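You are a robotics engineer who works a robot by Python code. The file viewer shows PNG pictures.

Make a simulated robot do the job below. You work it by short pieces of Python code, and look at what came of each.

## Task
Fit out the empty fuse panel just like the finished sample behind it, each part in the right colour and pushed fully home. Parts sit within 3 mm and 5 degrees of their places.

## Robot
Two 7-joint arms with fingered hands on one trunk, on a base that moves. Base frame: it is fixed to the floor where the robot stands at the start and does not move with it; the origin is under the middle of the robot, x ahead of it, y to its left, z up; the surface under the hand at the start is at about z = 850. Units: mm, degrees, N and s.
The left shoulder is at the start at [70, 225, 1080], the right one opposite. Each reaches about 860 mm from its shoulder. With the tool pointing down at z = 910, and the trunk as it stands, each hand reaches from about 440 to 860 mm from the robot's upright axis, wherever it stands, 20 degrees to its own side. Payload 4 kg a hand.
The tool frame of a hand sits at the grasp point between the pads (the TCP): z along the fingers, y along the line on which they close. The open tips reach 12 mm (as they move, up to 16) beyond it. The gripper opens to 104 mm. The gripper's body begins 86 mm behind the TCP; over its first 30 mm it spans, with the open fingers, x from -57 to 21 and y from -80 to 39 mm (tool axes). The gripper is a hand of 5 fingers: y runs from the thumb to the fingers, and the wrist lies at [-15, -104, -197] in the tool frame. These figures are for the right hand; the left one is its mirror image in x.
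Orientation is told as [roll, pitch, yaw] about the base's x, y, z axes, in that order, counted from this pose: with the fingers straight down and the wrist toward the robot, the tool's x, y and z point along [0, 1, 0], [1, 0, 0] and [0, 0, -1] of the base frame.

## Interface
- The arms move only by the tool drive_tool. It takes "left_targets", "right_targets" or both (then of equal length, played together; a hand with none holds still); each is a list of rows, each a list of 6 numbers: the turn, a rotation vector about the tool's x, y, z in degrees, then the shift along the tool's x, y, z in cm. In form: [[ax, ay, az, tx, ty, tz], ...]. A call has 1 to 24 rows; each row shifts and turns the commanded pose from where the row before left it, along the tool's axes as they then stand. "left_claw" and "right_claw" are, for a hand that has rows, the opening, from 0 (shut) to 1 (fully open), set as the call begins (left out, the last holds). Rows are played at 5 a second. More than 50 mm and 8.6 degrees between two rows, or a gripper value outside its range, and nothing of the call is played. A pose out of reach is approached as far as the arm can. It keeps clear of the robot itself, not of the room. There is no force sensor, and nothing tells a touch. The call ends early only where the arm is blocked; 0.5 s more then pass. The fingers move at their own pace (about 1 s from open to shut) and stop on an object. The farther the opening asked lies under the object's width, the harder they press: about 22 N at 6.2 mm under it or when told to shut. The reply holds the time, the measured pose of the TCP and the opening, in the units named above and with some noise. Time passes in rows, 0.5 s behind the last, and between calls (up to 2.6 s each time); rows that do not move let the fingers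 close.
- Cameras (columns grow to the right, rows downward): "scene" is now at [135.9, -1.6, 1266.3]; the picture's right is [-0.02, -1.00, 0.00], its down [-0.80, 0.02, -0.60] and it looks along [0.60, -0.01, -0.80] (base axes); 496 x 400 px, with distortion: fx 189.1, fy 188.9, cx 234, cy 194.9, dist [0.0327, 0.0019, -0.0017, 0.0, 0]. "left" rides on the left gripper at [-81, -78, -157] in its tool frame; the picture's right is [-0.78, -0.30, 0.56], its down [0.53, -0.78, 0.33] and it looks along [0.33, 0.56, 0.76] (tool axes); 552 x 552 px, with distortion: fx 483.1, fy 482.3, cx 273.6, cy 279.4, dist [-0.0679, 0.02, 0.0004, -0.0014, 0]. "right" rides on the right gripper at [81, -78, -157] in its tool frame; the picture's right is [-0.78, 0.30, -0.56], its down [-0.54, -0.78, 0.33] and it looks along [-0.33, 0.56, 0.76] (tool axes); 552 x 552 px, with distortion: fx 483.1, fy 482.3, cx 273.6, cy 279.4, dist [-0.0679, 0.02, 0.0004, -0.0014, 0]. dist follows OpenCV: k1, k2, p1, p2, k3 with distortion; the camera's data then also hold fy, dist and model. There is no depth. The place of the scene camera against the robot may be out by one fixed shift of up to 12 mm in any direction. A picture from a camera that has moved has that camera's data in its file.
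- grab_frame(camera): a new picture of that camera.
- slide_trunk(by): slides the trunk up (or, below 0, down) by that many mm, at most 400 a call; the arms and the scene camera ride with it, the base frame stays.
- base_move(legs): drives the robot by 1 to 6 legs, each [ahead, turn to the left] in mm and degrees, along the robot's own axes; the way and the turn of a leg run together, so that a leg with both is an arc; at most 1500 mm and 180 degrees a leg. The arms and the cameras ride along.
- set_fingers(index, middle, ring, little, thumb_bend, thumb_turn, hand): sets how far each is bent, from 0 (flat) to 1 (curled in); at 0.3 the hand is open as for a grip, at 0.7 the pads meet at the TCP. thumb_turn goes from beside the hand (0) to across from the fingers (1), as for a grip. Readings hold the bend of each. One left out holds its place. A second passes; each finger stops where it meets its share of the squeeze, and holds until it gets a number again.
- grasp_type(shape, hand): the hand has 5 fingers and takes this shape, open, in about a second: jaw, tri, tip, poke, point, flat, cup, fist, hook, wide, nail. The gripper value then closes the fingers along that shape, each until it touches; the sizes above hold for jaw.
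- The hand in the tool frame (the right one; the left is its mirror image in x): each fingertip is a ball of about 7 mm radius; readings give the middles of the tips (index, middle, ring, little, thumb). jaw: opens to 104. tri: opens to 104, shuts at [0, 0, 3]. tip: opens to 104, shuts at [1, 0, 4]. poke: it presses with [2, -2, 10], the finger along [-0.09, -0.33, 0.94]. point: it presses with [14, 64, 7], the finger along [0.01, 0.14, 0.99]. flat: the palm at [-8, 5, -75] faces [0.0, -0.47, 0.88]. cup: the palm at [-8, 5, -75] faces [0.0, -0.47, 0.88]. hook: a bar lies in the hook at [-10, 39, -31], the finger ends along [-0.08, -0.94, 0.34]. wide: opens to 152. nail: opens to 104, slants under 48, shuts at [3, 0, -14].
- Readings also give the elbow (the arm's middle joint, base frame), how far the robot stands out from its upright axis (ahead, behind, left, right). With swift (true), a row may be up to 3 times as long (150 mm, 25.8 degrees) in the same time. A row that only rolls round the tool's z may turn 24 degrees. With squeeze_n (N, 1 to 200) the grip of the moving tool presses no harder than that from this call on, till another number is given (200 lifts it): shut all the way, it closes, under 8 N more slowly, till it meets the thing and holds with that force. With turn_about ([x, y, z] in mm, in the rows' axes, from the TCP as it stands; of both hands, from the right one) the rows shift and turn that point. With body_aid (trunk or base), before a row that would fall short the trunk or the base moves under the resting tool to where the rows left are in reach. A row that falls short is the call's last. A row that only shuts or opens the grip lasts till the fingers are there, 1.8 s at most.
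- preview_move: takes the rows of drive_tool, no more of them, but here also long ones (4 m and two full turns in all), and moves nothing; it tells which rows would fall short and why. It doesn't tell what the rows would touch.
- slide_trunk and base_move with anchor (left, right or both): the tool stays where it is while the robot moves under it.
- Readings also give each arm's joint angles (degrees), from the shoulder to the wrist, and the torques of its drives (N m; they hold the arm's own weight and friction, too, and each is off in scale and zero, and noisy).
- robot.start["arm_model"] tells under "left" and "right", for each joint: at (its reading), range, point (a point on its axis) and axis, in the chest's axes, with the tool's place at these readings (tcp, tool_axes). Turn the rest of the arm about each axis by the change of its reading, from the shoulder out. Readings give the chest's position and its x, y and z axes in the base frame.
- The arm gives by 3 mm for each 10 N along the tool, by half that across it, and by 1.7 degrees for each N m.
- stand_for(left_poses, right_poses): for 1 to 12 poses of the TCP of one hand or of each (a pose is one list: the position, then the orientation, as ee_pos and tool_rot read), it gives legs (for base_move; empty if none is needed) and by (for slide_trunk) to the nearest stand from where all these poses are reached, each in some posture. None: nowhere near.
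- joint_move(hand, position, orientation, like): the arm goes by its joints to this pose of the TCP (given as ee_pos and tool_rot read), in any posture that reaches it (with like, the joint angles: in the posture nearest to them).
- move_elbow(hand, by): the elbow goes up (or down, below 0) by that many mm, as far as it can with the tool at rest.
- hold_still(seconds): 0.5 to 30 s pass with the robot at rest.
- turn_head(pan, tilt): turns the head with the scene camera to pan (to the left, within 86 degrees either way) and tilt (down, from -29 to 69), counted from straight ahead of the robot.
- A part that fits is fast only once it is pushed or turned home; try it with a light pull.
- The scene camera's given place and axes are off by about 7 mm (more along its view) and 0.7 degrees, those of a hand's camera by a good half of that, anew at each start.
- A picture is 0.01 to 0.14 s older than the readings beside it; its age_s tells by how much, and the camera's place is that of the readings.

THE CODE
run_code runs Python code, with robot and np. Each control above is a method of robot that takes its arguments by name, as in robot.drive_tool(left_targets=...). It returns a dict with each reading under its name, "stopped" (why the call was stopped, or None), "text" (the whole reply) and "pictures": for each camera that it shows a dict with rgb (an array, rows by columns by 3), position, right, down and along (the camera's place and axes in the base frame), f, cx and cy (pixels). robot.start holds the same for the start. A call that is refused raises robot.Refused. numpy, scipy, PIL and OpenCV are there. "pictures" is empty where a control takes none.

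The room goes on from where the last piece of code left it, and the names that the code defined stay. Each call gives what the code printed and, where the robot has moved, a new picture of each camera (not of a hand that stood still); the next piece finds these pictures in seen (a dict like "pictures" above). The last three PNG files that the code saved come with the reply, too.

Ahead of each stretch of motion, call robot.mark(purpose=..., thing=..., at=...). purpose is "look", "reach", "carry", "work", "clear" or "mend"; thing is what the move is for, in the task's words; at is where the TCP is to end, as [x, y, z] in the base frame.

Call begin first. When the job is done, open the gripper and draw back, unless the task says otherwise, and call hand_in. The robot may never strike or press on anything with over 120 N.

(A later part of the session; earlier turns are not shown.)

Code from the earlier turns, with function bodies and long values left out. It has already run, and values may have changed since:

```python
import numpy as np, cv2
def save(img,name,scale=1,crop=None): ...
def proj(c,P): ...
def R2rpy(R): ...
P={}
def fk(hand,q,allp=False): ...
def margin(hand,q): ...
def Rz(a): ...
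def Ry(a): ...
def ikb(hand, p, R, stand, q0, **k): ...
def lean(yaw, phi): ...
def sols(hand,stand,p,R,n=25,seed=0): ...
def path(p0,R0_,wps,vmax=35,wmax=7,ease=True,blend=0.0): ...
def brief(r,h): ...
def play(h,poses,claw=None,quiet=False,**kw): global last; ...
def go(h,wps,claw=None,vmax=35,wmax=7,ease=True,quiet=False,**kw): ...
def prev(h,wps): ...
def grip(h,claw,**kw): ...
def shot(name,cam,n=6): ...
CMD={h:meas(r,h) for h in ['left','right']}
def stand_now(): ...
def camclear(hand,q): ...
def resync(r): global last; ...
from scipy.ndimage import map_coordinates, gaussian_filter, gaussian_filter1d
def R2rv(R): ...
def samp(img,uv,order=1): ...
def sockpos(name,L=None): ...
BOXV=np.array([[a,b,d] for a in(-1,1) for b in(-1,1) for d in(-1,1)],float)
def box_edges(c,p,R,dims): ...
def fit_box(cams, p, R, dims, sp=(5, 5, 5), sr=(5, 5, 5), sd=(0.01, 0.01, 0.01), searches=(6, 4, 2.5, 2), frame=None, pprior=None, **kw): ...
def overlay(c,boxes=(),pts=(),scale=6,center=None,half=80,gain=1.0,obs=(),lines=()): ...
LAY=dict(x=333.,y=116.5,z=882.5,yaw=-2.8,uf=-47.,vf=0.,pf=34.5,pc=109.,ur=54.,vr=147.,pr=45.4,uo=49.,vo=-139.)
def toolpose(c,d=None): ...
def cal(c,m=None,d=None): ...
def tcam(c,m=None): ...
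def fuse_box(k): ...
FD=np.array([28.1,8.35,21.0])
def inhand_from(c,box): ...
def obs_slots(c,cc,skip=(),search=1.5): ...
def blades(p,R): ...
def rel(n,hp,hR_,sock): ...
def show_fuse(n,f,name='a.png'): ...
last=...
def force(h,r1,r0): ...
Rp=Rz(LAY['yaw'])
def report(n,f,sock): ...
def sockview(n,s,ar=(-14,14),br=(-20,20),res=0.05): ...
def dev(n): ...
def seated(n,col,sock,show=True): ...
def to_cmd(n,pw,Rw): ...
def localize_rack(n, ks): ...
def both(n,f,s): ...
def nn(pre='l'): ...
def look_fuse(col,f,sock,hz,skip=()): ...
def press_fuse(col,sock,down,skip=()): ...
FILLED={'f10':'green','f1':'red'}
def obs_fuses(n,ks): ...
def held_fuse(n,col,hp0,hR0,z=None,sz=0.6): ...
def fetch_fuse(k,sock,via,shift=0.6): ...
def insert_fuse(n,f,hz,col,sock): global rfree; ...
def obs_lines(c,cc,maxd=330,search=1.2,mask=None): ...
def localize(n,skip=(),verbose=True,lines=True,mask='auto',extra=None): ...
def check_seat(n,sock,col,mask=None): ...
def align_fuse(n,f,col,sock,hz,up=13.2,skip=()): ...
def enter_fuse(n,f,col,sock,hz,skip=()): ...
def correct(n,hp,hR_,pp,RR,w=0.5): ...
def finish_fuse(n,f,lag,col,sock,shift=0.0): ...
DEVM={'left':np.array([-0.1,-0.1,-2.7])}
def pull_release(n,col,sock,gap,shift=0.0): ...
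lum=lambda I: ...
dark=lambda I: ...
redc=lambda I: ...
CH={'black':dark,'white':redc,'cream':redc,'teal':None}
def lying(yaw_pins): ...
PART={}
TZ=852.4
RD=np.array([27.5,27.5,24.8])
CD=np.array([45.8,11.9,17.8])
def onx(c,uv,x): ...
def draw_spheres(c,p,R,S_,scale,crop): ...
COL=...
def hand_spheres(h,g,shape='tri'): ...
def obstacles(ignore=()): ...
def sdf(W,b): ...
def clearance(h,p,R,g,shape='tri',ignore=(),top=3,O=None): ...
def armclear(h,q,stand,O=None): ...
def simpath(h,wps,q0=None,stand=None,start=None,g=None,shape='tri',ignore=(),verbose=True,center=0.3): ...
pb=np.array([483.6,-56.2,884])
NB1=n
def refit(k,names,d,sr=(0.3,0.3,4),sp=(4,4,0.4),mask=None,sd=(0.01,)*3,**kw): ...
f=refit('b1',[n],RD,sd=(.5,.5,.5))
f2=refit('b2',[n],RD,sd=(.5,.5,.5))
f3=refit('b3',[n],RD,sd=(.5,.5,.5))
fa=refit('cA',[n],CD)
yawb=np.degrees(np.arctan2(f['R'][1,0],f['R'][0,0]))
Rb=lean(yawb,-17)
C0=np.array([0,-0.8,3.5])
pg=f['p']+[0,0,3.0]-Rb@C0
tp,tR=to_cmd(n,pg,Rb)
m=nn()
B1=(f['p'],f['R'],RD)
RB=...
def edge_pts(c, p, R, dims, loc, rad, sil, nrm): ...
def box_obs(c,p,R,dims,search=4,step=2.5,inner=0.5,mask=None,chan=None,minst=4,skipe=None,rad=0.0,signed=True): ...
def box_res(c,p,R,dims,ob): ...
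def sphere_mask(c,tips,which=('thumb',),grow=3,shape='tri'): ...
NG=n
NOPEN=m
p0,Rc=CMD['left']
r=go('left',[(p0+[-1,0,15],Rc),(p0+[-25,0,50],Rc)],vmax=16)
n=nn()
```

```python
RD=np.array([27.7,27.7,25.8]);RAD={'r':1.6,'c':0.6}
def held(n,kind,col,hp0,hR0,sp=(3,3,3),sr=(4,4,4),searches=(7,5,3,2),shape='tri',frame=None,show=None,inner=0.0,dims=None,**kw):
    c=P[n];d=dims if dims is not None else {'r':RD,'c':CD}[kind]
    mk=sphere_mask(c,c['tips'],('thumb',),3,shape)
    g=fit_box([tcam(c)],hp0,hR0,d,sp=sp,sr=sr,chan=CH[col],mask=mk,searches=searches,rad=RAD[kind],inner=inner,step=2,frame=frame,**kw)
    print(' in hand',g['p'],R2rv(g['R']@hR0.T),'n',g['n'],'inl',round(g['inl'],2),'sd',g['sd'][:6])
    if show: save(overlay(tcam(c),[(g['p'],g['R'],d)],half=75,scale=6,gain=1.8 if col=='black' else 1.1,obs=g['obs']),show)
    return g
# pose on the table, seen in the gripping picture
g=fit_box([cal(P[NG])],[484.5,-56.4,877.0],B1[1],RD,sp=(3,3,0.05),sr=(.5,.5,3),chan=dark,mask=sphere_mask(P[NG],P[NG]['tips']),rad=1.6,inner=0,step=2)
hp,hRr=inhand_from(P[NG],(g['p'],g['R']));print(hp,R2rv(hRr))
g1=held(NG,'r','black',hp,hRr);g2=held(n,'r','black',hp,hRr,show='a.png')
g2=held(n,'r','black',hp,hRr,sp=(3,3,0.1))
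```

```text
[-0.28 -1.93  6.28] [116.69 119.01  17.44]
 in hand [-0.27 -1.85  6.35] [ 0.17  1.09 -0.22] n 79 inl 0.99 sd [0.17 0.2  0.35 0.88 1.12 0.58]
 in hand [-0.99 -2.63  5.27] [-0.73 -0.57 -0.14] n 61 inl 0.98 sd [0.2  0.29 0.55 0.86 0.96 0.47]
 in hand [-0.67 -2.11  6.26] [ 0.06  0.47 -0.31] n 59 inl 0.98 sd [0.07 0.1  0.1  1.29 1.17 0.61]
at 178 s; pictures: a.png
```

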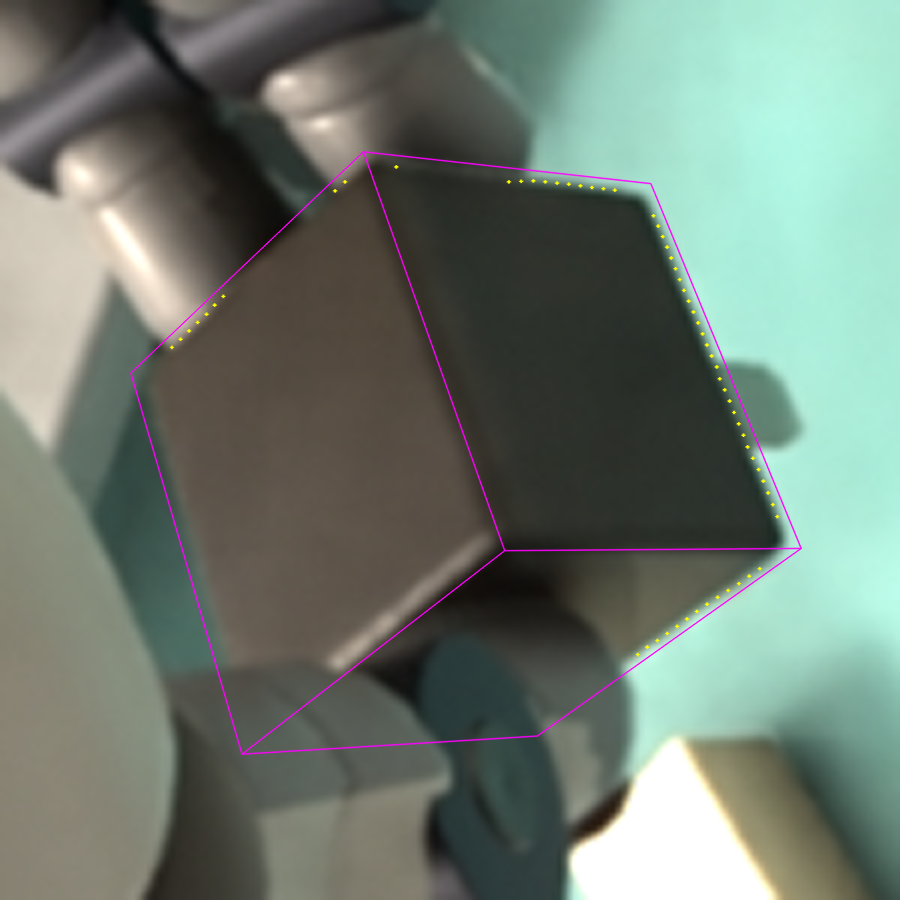

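```python
GEN=r'''
PINL={'r':11.7,'c':12.0,'o':13.0}
def dims_of(kind): return {'r':RD,'c':CD,'o':globals().get('OD')}[kind]
def home_pose(J,up=0):
    return sockpos(J['sock'])+[0,0,dims_of(J['kind'])[2]/2+up],Rz(LAY['yaw']+J['yaw'])
def pin_pts(J):
    z=-dims_of(J['kind'])[2]/2-PINL[J['kind']]
    return np.array({'r':[[8.5,0,z],[-8.5,0,z],[0,8.5,z],[0,-8.5,z]],'c':[[9,0,z],[-9,0,z]],'o':[[12,0,z],[-12,0,z]]}[J['kind']])
def look(J,sz=0.35,sr=2.0,show=True,quiet=False):
    h=J['h'];n=nn(h[0]);c=shot(n,h,8);kind=J['kind'];d=dims_of(kind)
    mk=sphere_mask(c,c['tips'],('thumb','index','middle','palm'),4,J['shape'])
    V=proj(tcam(c),J['hp']+(BOXV*(d+[2,2,2])/2)@J['hR'].T).astype(np.int32);m8=mk.astype(np.uint8);cv2.fillConvexPoly(m8,cv2.convexHull(V),1)
    localize(n,tuple(FILLED),mask=m8>0,verbose=not quiet);dev(n)
    k=tcam(c);v=J['hp0']-k['position'];v/=np.linalg.norm(v);a=np.cross(v,[0,1,0]);a/=np.linalg.norm(a);F=np.stack([a,np.cross(v,a),v],1)
    p0=J['hp']+v*((J['hp0']-J['hp'])@v)
    g=held(n,kind,J['col'],p0,J['hR'],sp=(3,3,sz),sr=(sr,)*3,shape=J['shape'],frame=F,inner=J.get('inner',0.25),dims=d,signed=J.get('signed',True),minst=J.get('minst',2.5))
    J['hp'],J['hR'],J['n'],J['g']=g['p'],g['R'],n,g
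    pt,Rt_=toolpose(c);Rw=Rt_@g['R'];pw=pt+Rt_@g['p'];ph,Rh=home_pose(J);pins=pin_pts(J)
    e=((pw+pins@Rw.T)-(ph+pins@Rh.T))@Rp
    J['err']=np.abs(e[:,:2]).max();J['tipz']=e[:,2].mean()-PINL[kind];J['gap']=(pw-ph)[2];J['lagz']=(pt-c['cmd'][0])[2]
    print(' body',((pw-ph)@Rp).round(2),'rot',R2rv(Rw@Rh.T),'tips',e[:,:2].mean(0),'err',round(J['err'],2),'tipz',round(J['tipz'],2))
    if show:
        ln=[(g['p']+g['R']@q,g['p']+g['R']@(q+[0,0,PINL[kind]]),(0,255,255)) for q in pins]
        save(overlay(k,[(g['p'],g['R'],d)],half=90,scale=6,gain=J.get('gain',1.3),obs=g['obs'],lines=ln),'a.png')
    return J
def aim(J,up,w=0.6): return correct(J['n'],J['hp'],J['hR'],*home_pose(J,up),w=w)
def align(J):
    for it in range(3):
        if J['err']<0.6 and J['tipz']<3.5: break
        go(J['h'],[aim(J,PINL[J['kind']]+1.3)],vmax=6,wmax=4,quiet=True);look(J)
        if J['err']<0.85: break
def enter(J,depth=4.2):
    h=min(J['tipz'],1.2);tp,tR=aim(J,PINL[J['kind']]+h);J['rfree']=last;J['z0']=J['lagz']
    r=play(J['h'],[(tp,tR)]+[(tp+[0,0,-d],tR) for d in np.array([.3,.65,1])*(h+depth)],quiet=True);print(' F',force(J['h'],r,J['rfree'])[0])
    look(J);J['lag']=J['lagz']-J['z0'];print(' lag',round(J['lag'],2))
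def seat_fit(J,n,mask=True,show=True,up=(0,3,6)):
    c=P[n];cc=cal(c);p,R=home_pose(J);d=dims_of(J['kind']);best=None
    mk=sphere_mask(c,c['tips'],('thumb',),3,J['shape']) if mask else None
    for u in up:
        g=fit_box([cc],p+[0,0,u],R,d,sp=(0.3,0.3,4),sr=(1.5,1.5,1),chan=CH[J['col']],mask=mk,rad=RAD[J['kind']],inner=J.get('inner',0.25),step=2,searches=(7,5,3,2),signed=J.get('signed',True),minst=J.get('minst',2.5))
        if best is None or g['inl']*g['n']>best['inl']*best['n']: best=g
    g=best;J['gap']=(g['p']-p)[2]
    print(' seat',((g['p']-p)@Rp).round(2),R2rv(g['R']@R.T),g['n'],round(g['inl'],2),'in hand',inhand_from(c,(g['p'],g['R']))[0])
    if show: save(overlay(cc,[(g['p'],g['R'],d)],half=90,scale=6,gain=J.get('gain',1.3),obs=g['obs']),'a.png')
def seat_look(J):
    h=J['h'];n=nn(h[0]);c=shot(n,h,8);mk=sphere_mask(c,c['tips'],('thumb','index','middle','palm'),4,J['shape'])
    localize(n,tuple(FILLED)+(J['sock'],),mask=mk);dev(n);seat_fit(J,n);J['n']=n
def press(J,down,side=(0,0)):
    h=J['h'];p0,Rc=CMD[h]
    r=go(h,[(p0+[side[0],side[1],-down],Rc)],vmax=3.5,ease=False,squeeze_n=200,quiet=True);J['F']=force(h,r,J['rfree'])[0];print(' F',J['F'],'open',r[h+'_opening'])
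    seat_look(J)
def pull(J):
    h=J['h'];p0,Rc=CMD[h];J['zt']=toolpose(P[J['n']])[0][2]-J['z0'];g0=J['gap']
    r=go(h,[(np.r_[p0[:2],J['zt']+5.5],Rc)],vmax=7,ease=False,quiet=True);print(' pull F',force(h,r,J['rfree'])[0])
    seat_look(J);print(' gap',round(g0,2),'->',round(J['gap'],2))
def release(J,claw):
    h=J['h'];p0,Rc=CMD[h];FILLED[J['sock']]=J['col']
    robot.mark(purpose='clear',thing=J['name'],at=list(np.r_[p0[:2],J['zt']+25]))
    go(h,[(np.r_[p0[:2],J['zt']+2.6],Rc)],claw=claw,ease=False,quiet=True)
    return np.r_[p0[:2],J['zt']+26],Rc
'''
exec(GEN)
PART['b1']['gone']=True;PART['b2']['p']=f2['p'];PART['b3']['p']=f3['p'];PART['cA']['p']=fa['p']
J=dict(h='left',kind='r',col='black',sock='r1',shape='tri',name='black relay',hp=g2['p'],hp0=g2['p'],hR=g2['R'],n=n,yaw=0,gain=1.6)
DEVM['left']=np.array([0.5,0.2,-1.6])
tp,tR=aim(J,15,w=0.3);print(tp,R2rpy(tR))
wp=[([410,20,945],CMD['left'][1]),(tp+[0,-25,25],tR),(tp+[0,0,10],tR),(tp,tR)]
simpath('left',wp,g=19)
r=go('left',wp,vmax=40);look(J);
```

```text
[392.97 259.5  913.3 ] [16.71  0.26 -2.11]
  err 0.0 margin 13 q [ 81.   2. -90.  93.  42. -82.  53.] elb [ 285.  356. 1140.] cam 107
  err 0.0 margin 15 q [  80.   28.  -90.  116.   41. -100.   76.] elb [ 253.  505. 1138.] cam 107
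  err 0.0 margin 18 q [ 79.  33. -92. 117.  39. -97.  75.] elb [ 241.  528. 1134.] cam 107
  err 0.0 margin 19 q [ 78.  33. -92. 117.  38. -96.  76.] elb [ 240.  527. 1129.] cam 107
  hand (22.0, 'panel', 'index0') arm (160.4, 'f1')
t=180.4 left pos [394.4 260.  911.4] rot [16.7, 0.4, -2.3] dev [ 1.4  0.5 -1.9] rdev [-0.   0.1 -0.2] open 23.3 q [76.8, 32.9, -91.0, 116.9, 37.6, -96.5, 74.7] elb [240.4, 529.1, 1120.7] chestz 1189.0 stopped None
l177 sock 1 slots 9 rms 0.17 lines 198 0.12 corr [-0.38  0.77  0.61  0.01 -0.01  0.04]
 tool [394.06 260.81 911.31] dev [ 1.1   1.31 -1.99]
 in hand [-0.68 -2.34  5.92] [-0.92 -2.29  0.55] n 131 inl 0.79 sd [0.06 0.06 0.32 0.61 0.47 0.35]
 body [-0.02  0.91 14.96] rot [-2.31 -0.48 -0.81] tips [ 0.23 -0.07] err 0.35 tipz 3.28
at 180 s; pictures: scene, left, a.png
```

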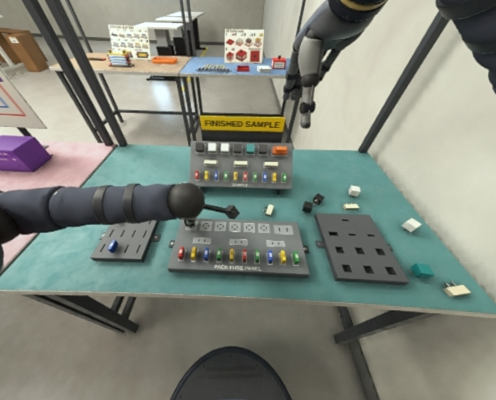

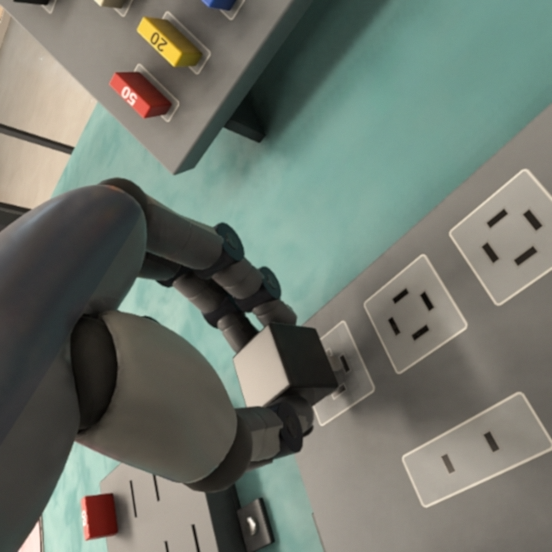

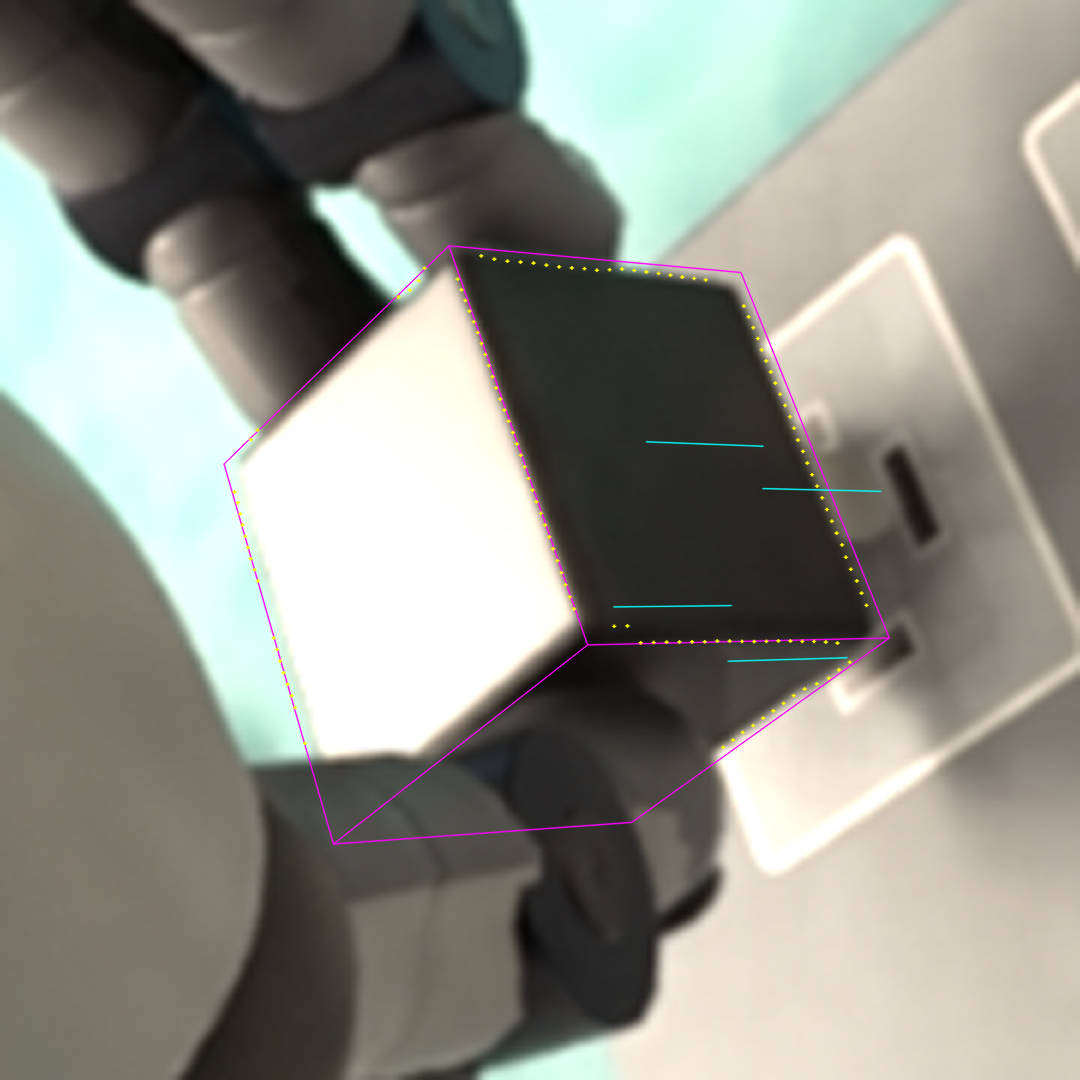

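```python
J['hR']=g2['R'];J['inner']=0.0
look(J,sr=0.4)
_look=look
def look(J,**k):
    k.setdefault('sr',J.get('sr',2.0));return _look(J,**k)
J['sr']=0.4
align(J)
robot.mark(purpose='work',thing='black relay',at=list(sockpos('r1')+[0,0,18]))
enter(J)
```

```text
l178 sock 1 slots 9 rms 0.17 lines 198 0.12 corr [-0.38  0.77  0.61  0.01 -0.01  0.04]
 tool [394.06 260.81 911.31] dev [ 1.1   1.31 -1.99]
 in hand [-0.73 -2.24  5.96] [-0.17 -0.14 -0.01] n 83 inl 0.58 sd [0.06 0.07 0.33 0.39 0.38 0.29]
 body [ 0.07  0.88 14.91] rot [-0.14 -0.01 -0.07] tips [0.08 0.82] err 0.83 tipz 3.21
l179 sock 1 slots 9 rms 0.16 lines 195 0.13 corr [-0.42  0.67 -0.28  0.02 -0.01  0.02]
 tool [394.08 260.15 910.23] dev [ 0.99  1.09 -1.  ]
 in hand [-0.69 -2.21  6.07] [-0.15 -0.18  0.04] n 74 inl 0.68 sd [0.06 0.07 0.33 0.38 0.38 0.29]
 body [ 0.14  0.29 13.73] rot [-0.3  -0.13 -0.14] tips [0.21 0.16] err 0.23 tipz 2.03
 F [ 0.69 -0.04  3.67]
l180 sock 1 slots 10 rms 0.2 lines 192 0.13 corr [ 0.73  0.81 -0.36 -0.02 -0.04  0.07]
 tool [393.99 259.47 905.59] dev [0.85 0.36 0.37]
 in hand [-0.33 -2.31  5.75] [-0.08 -0.08  0.23] n 83 inl 0.71 sd [0.07 0.06 0.32 0.36 0.38 0.28]
 body [-0.   -0.11  9.52] rot [ 0.13 -0.24  0.12] tips [ 0.1  -0.05] err 0.12 tipz -2.18
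 lag 1.37
at 182 s; pictures: scene, left, a.png
```

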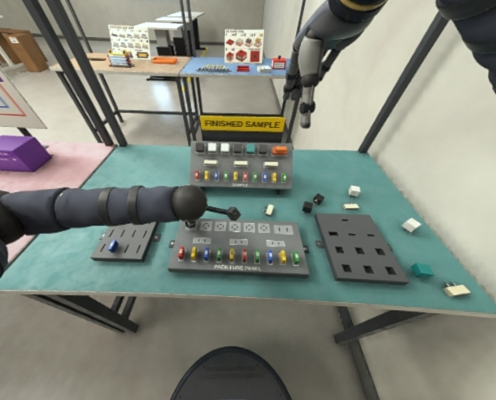

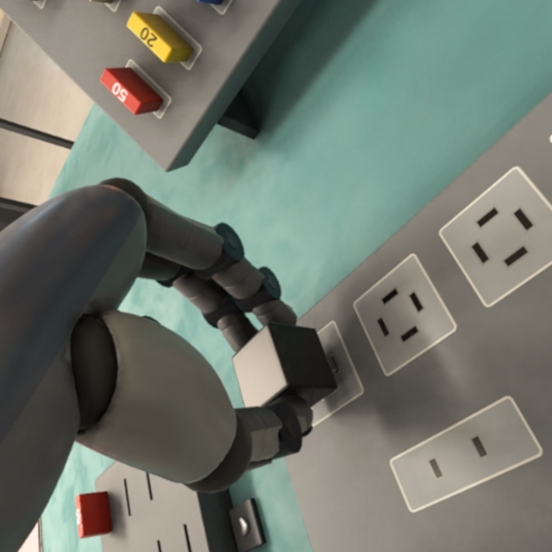

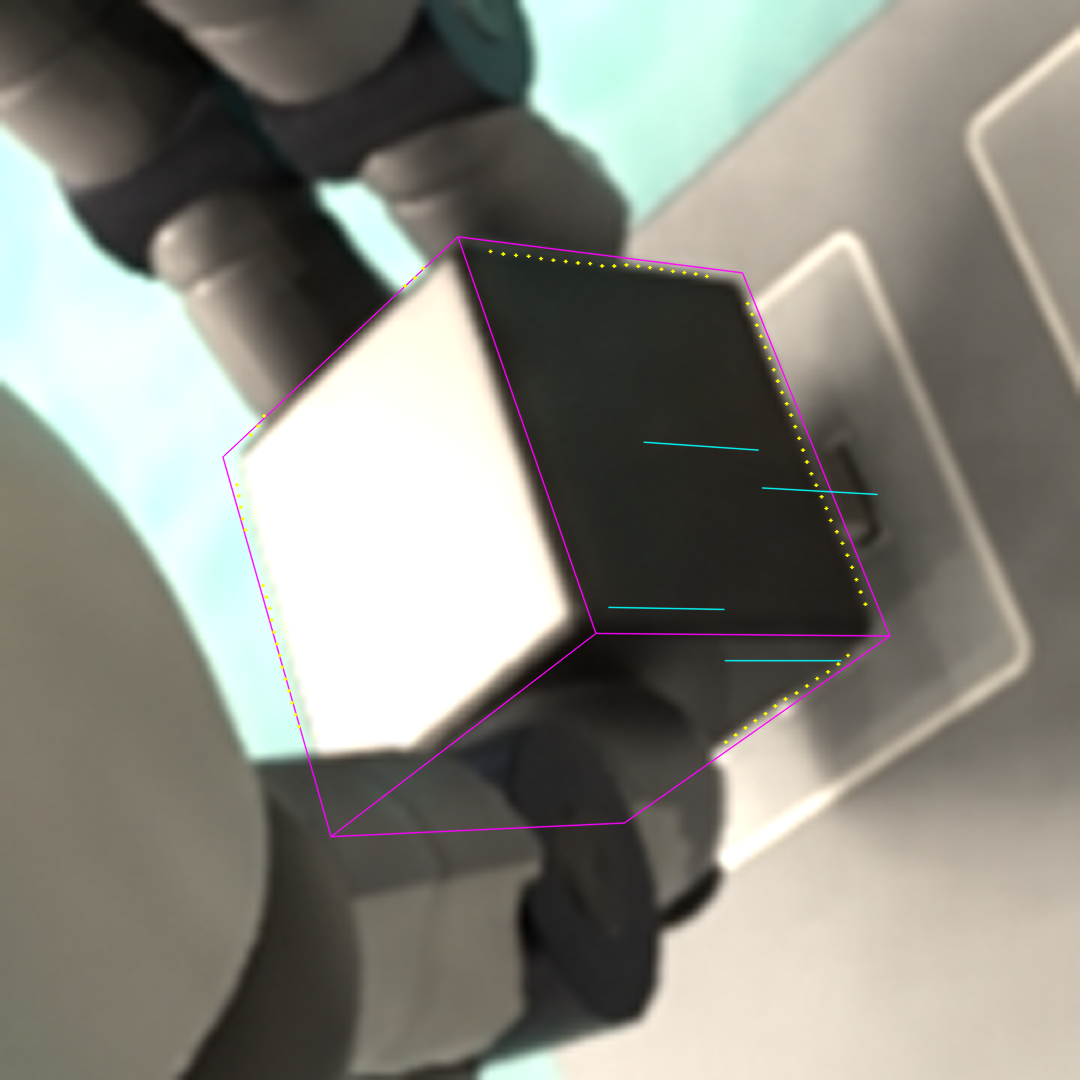

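```python
press(J,22.5)
```

```text
F [ 1.12  1.78 24.51] open 20.7
l181 sock 2 slots 8 rms 0.24 lines 181 0.14 corr [ 1.    1.15  0.48 -0.01 -0.03  0.03]
 tool [394.3  258.86 894.74] dev [ 1.16 -0.25 12.01]
 seat [-0.22 -0.15  0.33] [-0.26  0.2  -0.66] 71 0.8 in hand [ 0.74 -2.91  4.29]
at 184 s; pictures: scene, left, a.png
```

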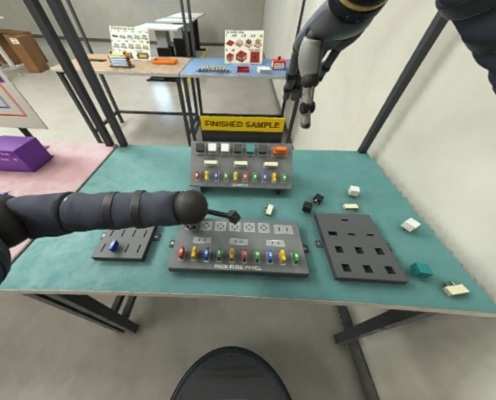

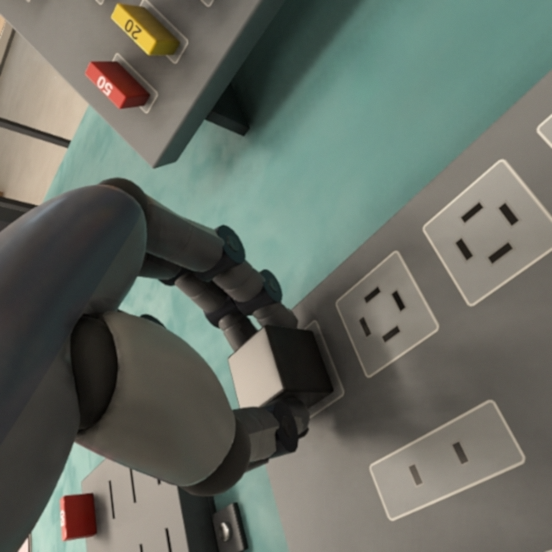

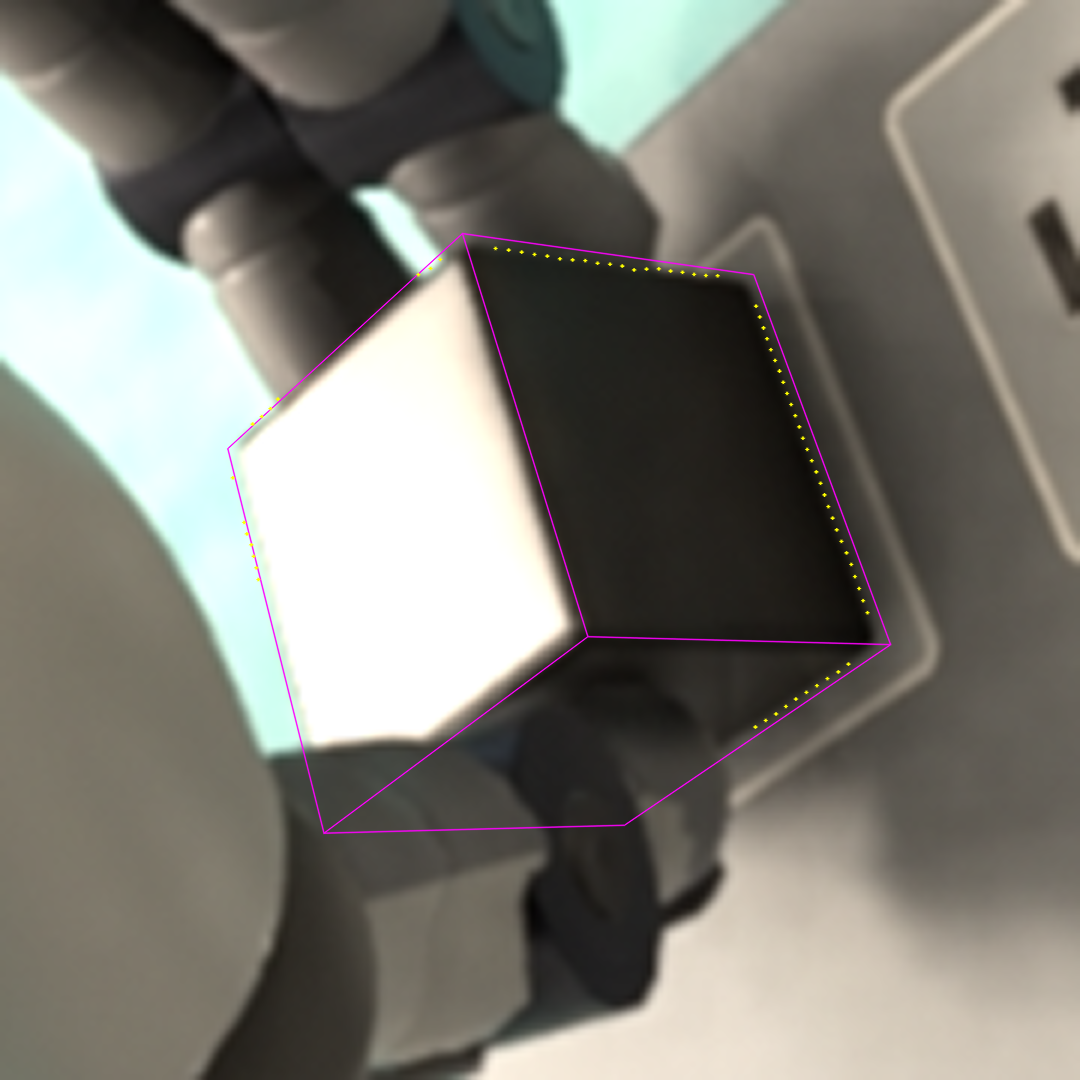

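```python
press(J,4);pull(J)
C0=np.array([0,-1,3.5])
def pose_for(h,pc,R,c0=None): return np.array(pc,float)-R@(C0 if c0 is None else c0),R
gA=PART['cA'];pinsA=np.degrees(np.arctan2(-gA['R'][1,2],-gA['R'][0,2]));print(pinsA,gA['p'])
for phi in (40,45,50,55):
    p,R=pose_for('left',gA['p']+[0,0,1.5],lean(pinsA-90,-phi))
    print(phi,clearance('left',p,R,35,'tip',ignore=['cA'],top=4))
    for s_ in ['c1','c2','c3']:
        p2,R2=pose_for('left',sockpos(s_)+[0,0,9],lean(-93.1,90-phi))
        print('    ',s_,clearance('left',p2,R2,28,'tip',top=2))
p,R=pose_for('left',gA['p']+[0,0,1.5],lean(pinsA-90,-48))
for st in [stand_now(),(-110,140,-15,1190),(-110,140,-30,1190),(-110,140,-30,1100),(-60,140,-20,1150),(-40,140,0,1150),(-110,140,-45,1150)]:
    print(st,sols('left',st,p,R,n=5)[:2])
```

```text
F [ 0.13  3.43 32.29] open 20.6
l182 sock 2 slots 7 rms 0.26 lines 181 0.15 corr [ 0.46  0.07 -0.88  0.01 -0.01 -0.01]
 tool [394.27 258.38 893.97] dev [ 1.13 -0.73 15.25]
 seat [-0.19 -0.06  0.26] [-0.32 -0.02 -0.77] 67 0.84 in hand [ 1.5  -2.87  3.78]
 pull F [ 0.45 -2.68 -7.72]
l183 sock 2 slots 8 rms 0.24 lines 177 0.15 corr [ 0.03 -0.41 -0.14  0.01 -0.05  0.03]
 tool [393.87 259.67 896.51] dev [ 0.73  0.56 -3.96]
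 seat [-0.22 -0.07  0.34] [-1.06  0.04 -0.83] 67 0.88 in hand [-0.5  -2.37  5.8 ]
 gap 0.26 -> 0.34
67.56960672586861 [467.24  -2.59 858.56]
40 [(-1.3, 'table', 'index0'), (3.1, 'panel', 'thumb1'), (29.2, 'splate', 'index1'), (34.7, 'sfuses', 'palm0')]
     c1 [(-3.0, 'panel', 'little1'), (22.2, 'table', 'little1')]
     c2 [(-3.0, 'panel', 'little1'), (22.2, 'table', 'little1')]
     c3 [(-3.0, 'panel', 'little1'), (22.2, 'table', 'little1')]
45 [(-1.4, 'table', 'index0'), (1.2, 'panel', 'thumb1'), (25.7, 'tray', 'camera'), (31.3, 'splate', 'index1')]
     c1 [(2.2, 'panel', 'thumb0'), (24.8, 'f3', 'index0')]
     c2 [(2.2, 'panel', 'thumb0'), (25.6, 'f6', 'index0')]
     c3 [(2.2, 'panel', 'thumb0'), (27.0, 'f8', 'thumb0')]
50 [(-1.5, 'table', 'index0'), (-0.7, 'panel', 'thumb1'), (9.3, 'tray', 'camera'), (30.2, 'b2', 'palm0')]
     c1 [(2.3, 'panel', 'thumb0'), (24.8, 'f3', 'index0')]
     c2 [(2.3, 'panel', 'thumb0'), (25.5, 'f6', 'index0')]
     c3 [(2.3, 'panel', 'thumb0'), (26.9, 'f9', 'index0')]
55 [(-7.2, 'tray', 'camera'), (-3.0, 'panel', 'thumb1'), (-1.6, 'table', 'index0'), (24.9, 'b2', 'palm0')]
     c1 [(2.3, 'panel', 'thumb0'), (24.7, 'f3', 'index0')]
     c2 [(2.3, 'panel', 'thumb0'), (25.4, 'f6', 'index0')]
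     c3 [(2.3, 'panel', 'thumb0'), (26.9, 'f8', 'thumb0')]
(-110.0, 138.9, 0.1, 1188.7) []
(-110, 140, -15, 1190) [(12, [67, -5, -92, 66, 14, -102, 47], [292, 213, 1060])]
(-110, 140, -30, 1190) [(4, [69, 16, -93, 84, 21, -111, 57], [358, 209, 1071])]
(-110, 140, -30, 1100) [(8, [94, 14, -113, 91, 50, -106, 68], [375, 192, 1118])]
(-60, 140, -20, 1150) [(7, [86, -1, -111, 84, 44, -108, 69], [382, 191, 1118])]
(-40, 140, 0, 1150) [(0, [64, -23, -90, 66, 8, -107, 41], [295, 218, 1018])]
(-110, 140, -45, 1150) [(5, [90, 34, -116, 103, 46, -109, 78], [419, 169, 1141])]
at 185 s; pictures: scene, right, a.png
```

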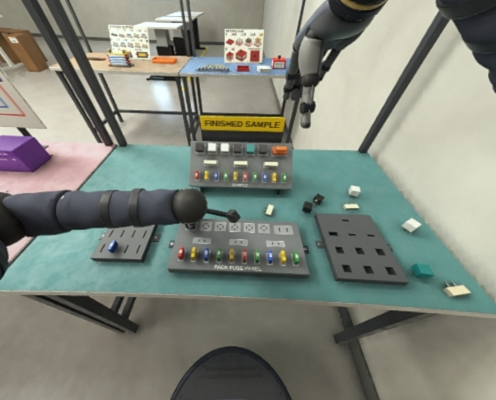

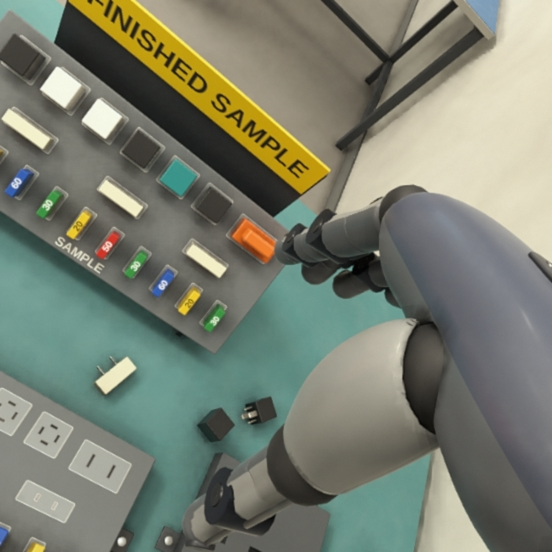

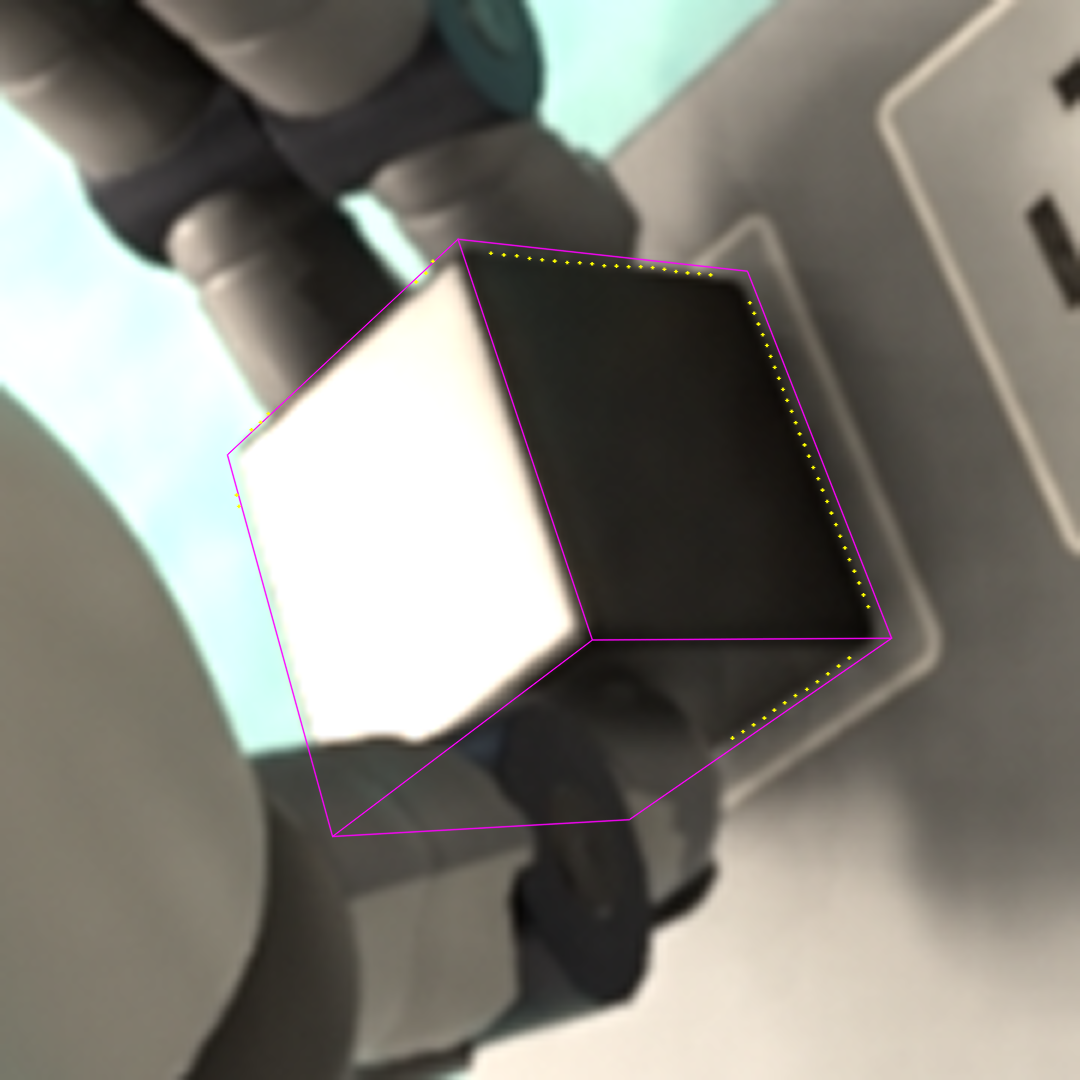

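```python
via=release(J,0.37)
r=go('left',[via,(via[0]+[-5,-10,25],via[1])],vmax=25)
n=nn();shot(n,'left',8);localize(n,tuple(FILLED));seat_fit(J,n)
gB=PART['cB'];gB['p'][2]=858.4
def pins_of(g): return np.degrees(np.arctan2(-g['R'][1,2],-g['R'][0,2]))
T={'A':pose_for('left',gA['p']+[0,0,1.5],lean(pinsA-90,-44)),'B':pose_for('left',gB['p']+[0,0,1.5],lean(pins_of(gB)-90,-44)),'C':pose_for('left',PART['cC']['p']+[0,0,1.5],lean(6-90,-48))}
for s_ in ['c1','c2','c3']: T[s_]=pose_for('left',sockpos(s_)+[0,0,15],lean(-93.1,46))
def best(hand,st,p,R,q0):
    q,e,el=ikb(hand,p,R,st,q0,iters=60,center=3);q,e,el=ikb(hand,p,R,st,q,iters=20)
    return (int(margin(hand,q).min()) if e<1 else -int(e)),int(camclear(hand,q))
q0=np.array([75,10,-90,80,60,-80,0.])
for hd in (-15,-25,-35,-45):
    for d in (-100,0,80):
        for z in (1120,1200):
            st=(-110+d*np.cos(np.radians(hd)),139+d*np.sin(np.radians(hd)),hd,z)
            print(hd,d,z,{k:best('left',st,*v,q0) for k,v in T.items()})
```

```text
t=187.3 left pos [388.  250.7 944.5] rot [17.1, 0.5, -1.8] dev [-0.1  1.6 -1.5] rdev [-0.   0.1  0.1] open 38.2 q [79.1, 30.8, -87.9, 118.1, 41.2, -101.6, 74.6] elb [245.7, 517.0, 1132.6] chestz 1189.6 stopped None
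l184 sock 1 slots 6 rms 0.13 lines 169 0.13 corr [ 0.95  1.11  0.09  0.05 -0.04 -0.01]
 seat [-0.3  -0.42  1.35] [-1.68  1.46 -0.79] 104 0.8 in hand [-6.07  3.09 53.14]
-15 -100 1120 {'A': (11, 107), 'B': (-86, 107), 'C': (-148, 107), 'c1': (11, 74), 'c2': (16, 83), 'c3': (17, 79)}
-15 -100 1200 {'A': (5, 107), 'B': (-98, 107), 'C': (-150, 107), 'c1': (13, 63), 'c2': (17, 72), 'c3': (-7, 72)}
-15 0 1120 {'A': (12, 107), 'B': (-23, 107), 'C': (-158, 107), 'c1': (22, 91), 'c2': (27, 99), 'c3': (30, 103)}
-15 0 1200 {'A': (16, 107), 'B': (-142, 107), 'C': (-163, 107), 'c1': (25, 84), 'c2': (30, 94), 'c3': (32, 98)}
-15 80 1120 {'A': (13, 107), 'B': (1, 107), 'C': (-174, 107), 'c1': (30, 97), 'c2': (35, 105), 'c3': (37, 107)}
-15 80 1200 {'A': (6, 107), 'B': (-34, 107), 'C': (-170, 107), 'c1': (34, 92), 'c2': (38, 102), 'c3': (40, 105)}
-25 -100 1120 {'A': (21, 107), 'B': (-42, 107), 'C': (-107, 107), 'c1': (17, 83), 'c2': (21, 92), 'c3': (23, 94)}
-25 -100 1200 {'A': (22, 107), 'B': (-70, 107), 'C': (-142, 107), 'c1': (20, 74), 'c2': (24, 84), 'c3': (25, 86)}
-25 0 1120 {'A': (9, 107), 'B': (10, 107), 'C': (-104, 107), 'c1': (28, 91), 'c2': (32, 101), 'c3': (34, 105)}
-25 0 1200 {'A': (11, 107), 'B': (6, 107), 'C': (-102, 107), 'c1': (31, 86), 'c2': (35, 97), 'c3': (37, 102)}
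-25 80 1120 {'A': (12, 107), 'B': (18, 107), 'C': (-116, 107), 'c1': (26, 93), 'c2': (31, 105), 'c3': (38, 107)}
-25 80 1200 {'A': (8, 107), 'B': (16, 107), 'C': (-345, 93), 'c1': (31, 90), 'c2': (37, 102), 'c3': (44, 106)}
-35 -100 1120 {'A': (15, 107), 'B': (-12, 107), 'C': (-73, 107), 'c1': (24, 87), 'c2': (27, 97), 'c3': (29, 100)}
-35 -100 1200 {'A': (20, 107), 'B': (-30, 107), 'C': (-105, 107), 'c1': (27, 81), 'c2': (30, 91), 'c3': (31, 95)}
-35 0 1120 {'A': (6, 107), 'B': (28, 107), 'C': (-55, 107), 'c1': (21, 88), 'c2': (33, 102), 'c3': (39, 106)}
-35 0 1200 {'A': (8, 107), 'B': (25, 107), 'C': (-51, 107), 'c1': (24, 85), 'c2': (36, 98), 'c3': (43, 104)}
-35 80 1120 {'A': (10, 107), 'B': (34, 107), 'C': (-57, 107), 'c1': (18, 86), 'c2': (25, 102), 'c3': (30, 107)}
-35 80 1200 {'A': (6, 107), 'B': (33, 107), 'C': (-53, 107), 'c1': (19, 87), 'c2': (31, 101), 'c3': (36, 106)}
-45 -100 1120 {'A': (11, 107), 'B': (27, 107), 'C': (-589, 99), 'c1': (18, 87), 'c2': (31, 99), 'c3': (35, 104)}
-45 -100 1200 {'A': (15, 107), 'B': (14, 107), 'C': (-46, 107), 'c1': (20, 83), 'c2': (34, 95), 'c3': (38, 100)}
-45 0 1120 {'A': (6, 107), 'B': (44, 107), 'C': (-37, 107), 'c1': (14, 83), 'c2': (20, 99), 'c3': (36, 106)}
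-45 0 1200 {'A': (5, 107), 'B': (41, 107), 'C': (-176, 107), 'c1': (12, 83), 'c2': (22, 98), 'c3': (39, 105)}
-45 80 1120 {'A': (5, 107), 'B': (42, 107), 'C': (2, 107), 'c1': (17, 78), 'c2': (17, 98), 'c3': (24, 106)}
-45 80 1200 {'A': (3, 107), 'B': (48, 107), 'C': (1, 107), 'c1': (14, 81), 'c2': (16, 98), 'c3': (30, 106)}
at 187 s; pictures: scene, left, a.png
```

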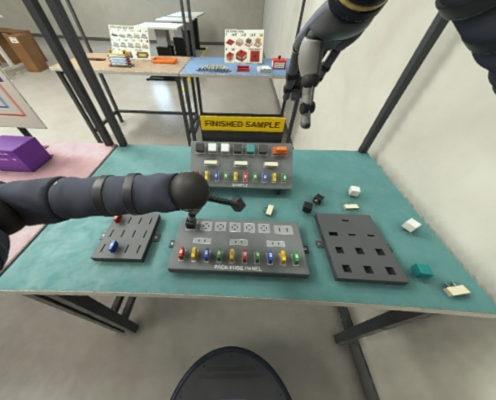

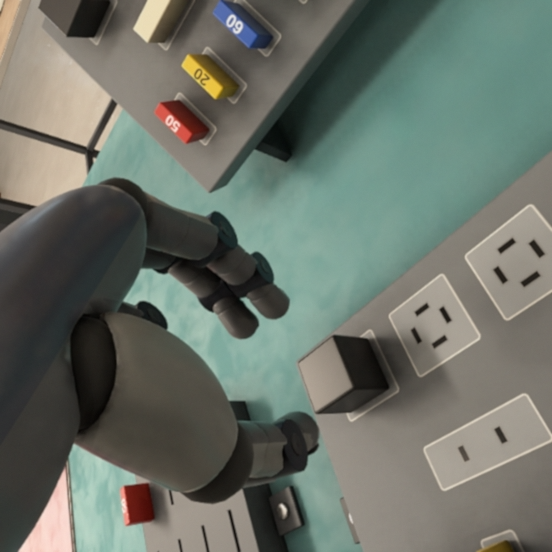

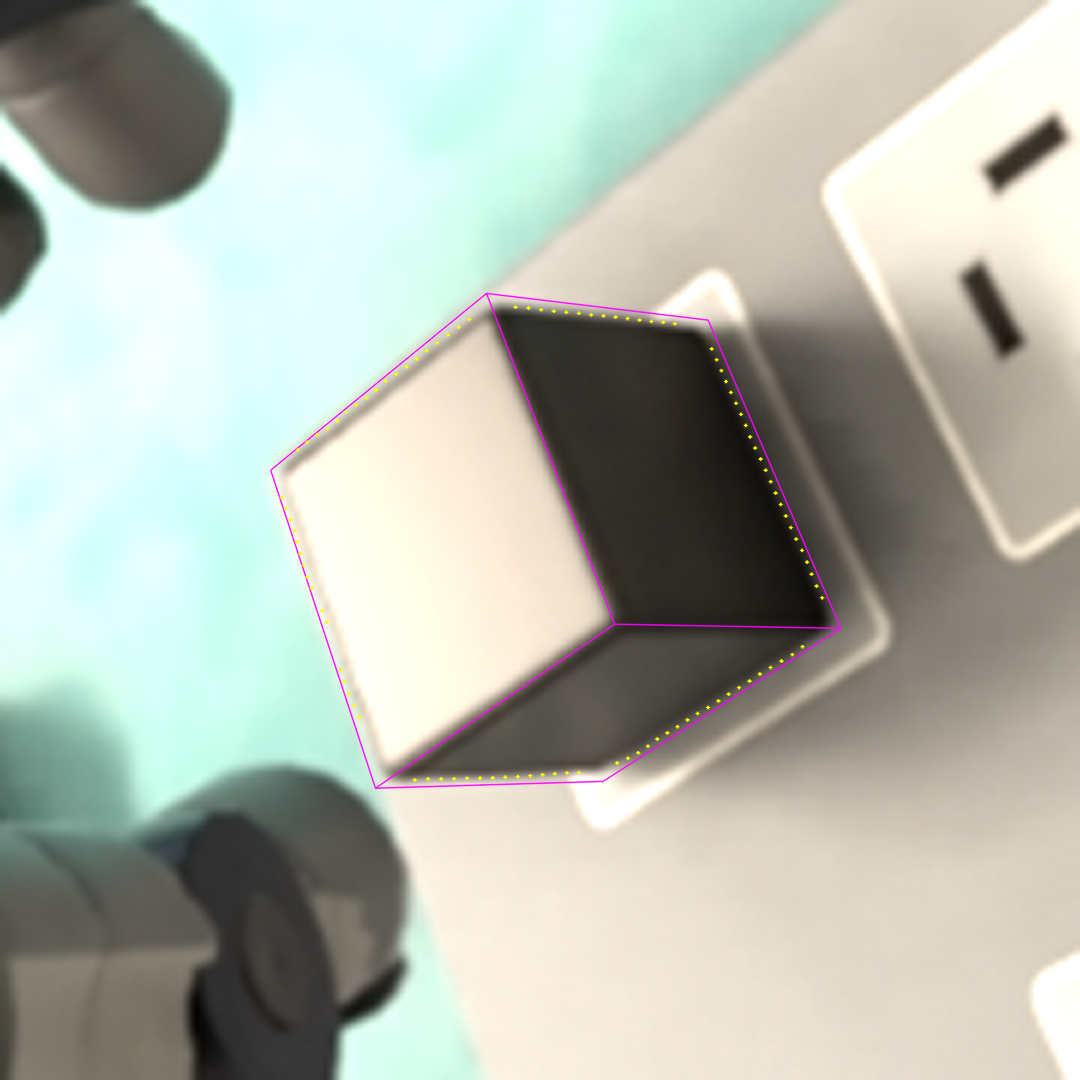

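```python
robot.mark(purpose='reach',thing='cream part',at=[467,-5,863])
r=robot.grasp_type(shape='tip',hand='left');last=r;print(r['left_fingertips'],r['left_bend'])
r=robot.base_move(legs=[[0,-22]]);resync(r);print(r['stopped'],r['robot x, y, heading']);brief(r,'left')
pA,RA=pose_for('left',gA['p']+[0,0,1.5],lean(pinsA-90,-43))
wp=[(pA+[-15,10,70],RA),(pA+[0,0,32],RA)]
simpath('left',wp,g=35,shape='tip');print(prev('left',wp+[(pA,RA)]))
```

```text
[[0.0, 57.7, 1.6], [8.7, -1.7, -43.2], [24.6, -6.4, -55.4], [36.9, -8.4, -62.2], [0.6, -58.3, 2.6]] [0.3, 0.9, 0.95, 0.96, 0.33, 0.98]
None [-109.8, 139.3, -21.7]
t=189.9 left pos [393.6  56.9 944.1] rot [17.3, 0.5, -23.7] dev [0. 0. 0.] rdev [0. 0. 0.] open 97.3 q [79.1, 30.7, -87.8, 117.9, 41.3, -101.7, 74.4] elb [359.8, 357.0, 1138.0] chestz 1188.5 stopped None
  err 0.0 margin 7 q [  84.    9. -100.   88.   38. -108.   62.] elb [ 353.  231. 1151.] cam 107
  err 0.0 margin 10 q [  81.    6. -103.   81.   36. -102.   62.] elb [ 346.  219. 1132.] cam 107
  hand (21.6, 'cA', 'index0') arm (110.0, 'f10')
every row is in reach
left fingertips at the last pose, as now bent (base frame): [[522.0, -28.0, 862.0], [453.0, -29.0, 904.0], [453.0, -22.0, 920.0], [454.0, -18.0, 934.0], [412.0, 17.0, 862.0]]
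at 190 s; pictures: scene, right, left
```

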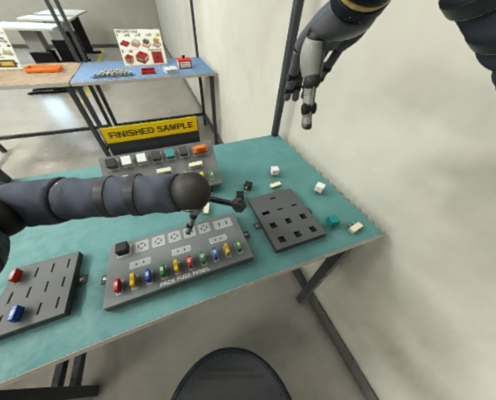

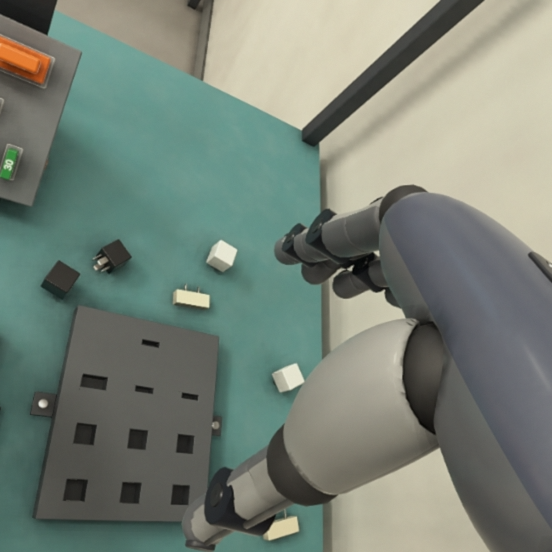

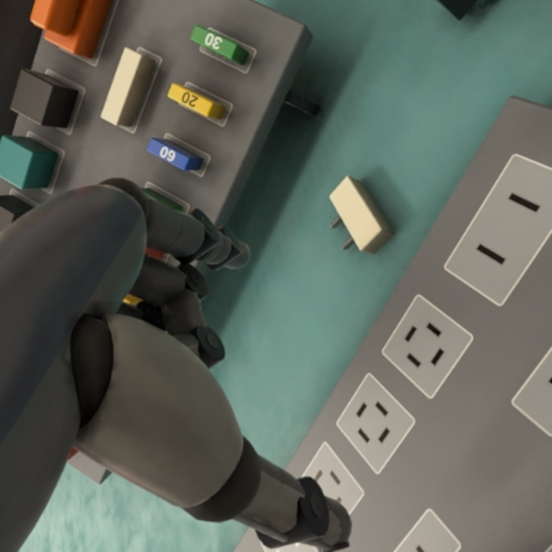

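```python
shot('r6','right',10);shot('s8','scene',8)
n0=nn();shot(n0,'left',8);localize(n0,tuple(FILLED));dev(n0)
r=go('left',wp,claw=0.54);print(r['left_fingertips'])
n=nn();shot(n,'left',10);localize(n,tuple(FILLED));dev(n)
save(P[n]['rgb']*1.5,'a.png',2)
```

```text
l185 sock 2 slots 10 rms 0.09 lines 246 0.13 corr [ 0.5   0.16  0.31  0.02  0.01 -0.05]
 tool [393.91  55.76 944.62] dev [ 0.31 -1.14  0.52]
t=196.3 left pos [465.7  -7.5 894.9] rot [43.2, -0.1, -22.4] dev [-1.6 -2.3  0.3] rdev [ 0.1 -0.2  0. ] open 55.4 q [79.6, 6.3, -101.6, 80.6, 34.0, -103.1, 61.1] elb [348.8, 220.4, 1125.9] chestz 1189.8 stopped None
[[0.4, 35.2, 3.8], [8.2, -4.2, -47.3], [24.6, -6.4, -55.4], [35.5, -7.6, -62.0], [-0.5, -36.8, 3.4]]
l186 sock 0 slots 0 rms - lines 26 0.02 corr [ 1.07 -0.06  0.74 -0.01  0.02  0.01]
 tool [466.91  -8.04 895.55] dev [-0.34 -2.86  0.93]
at 196 s; pictures: scene, left, a.png
```

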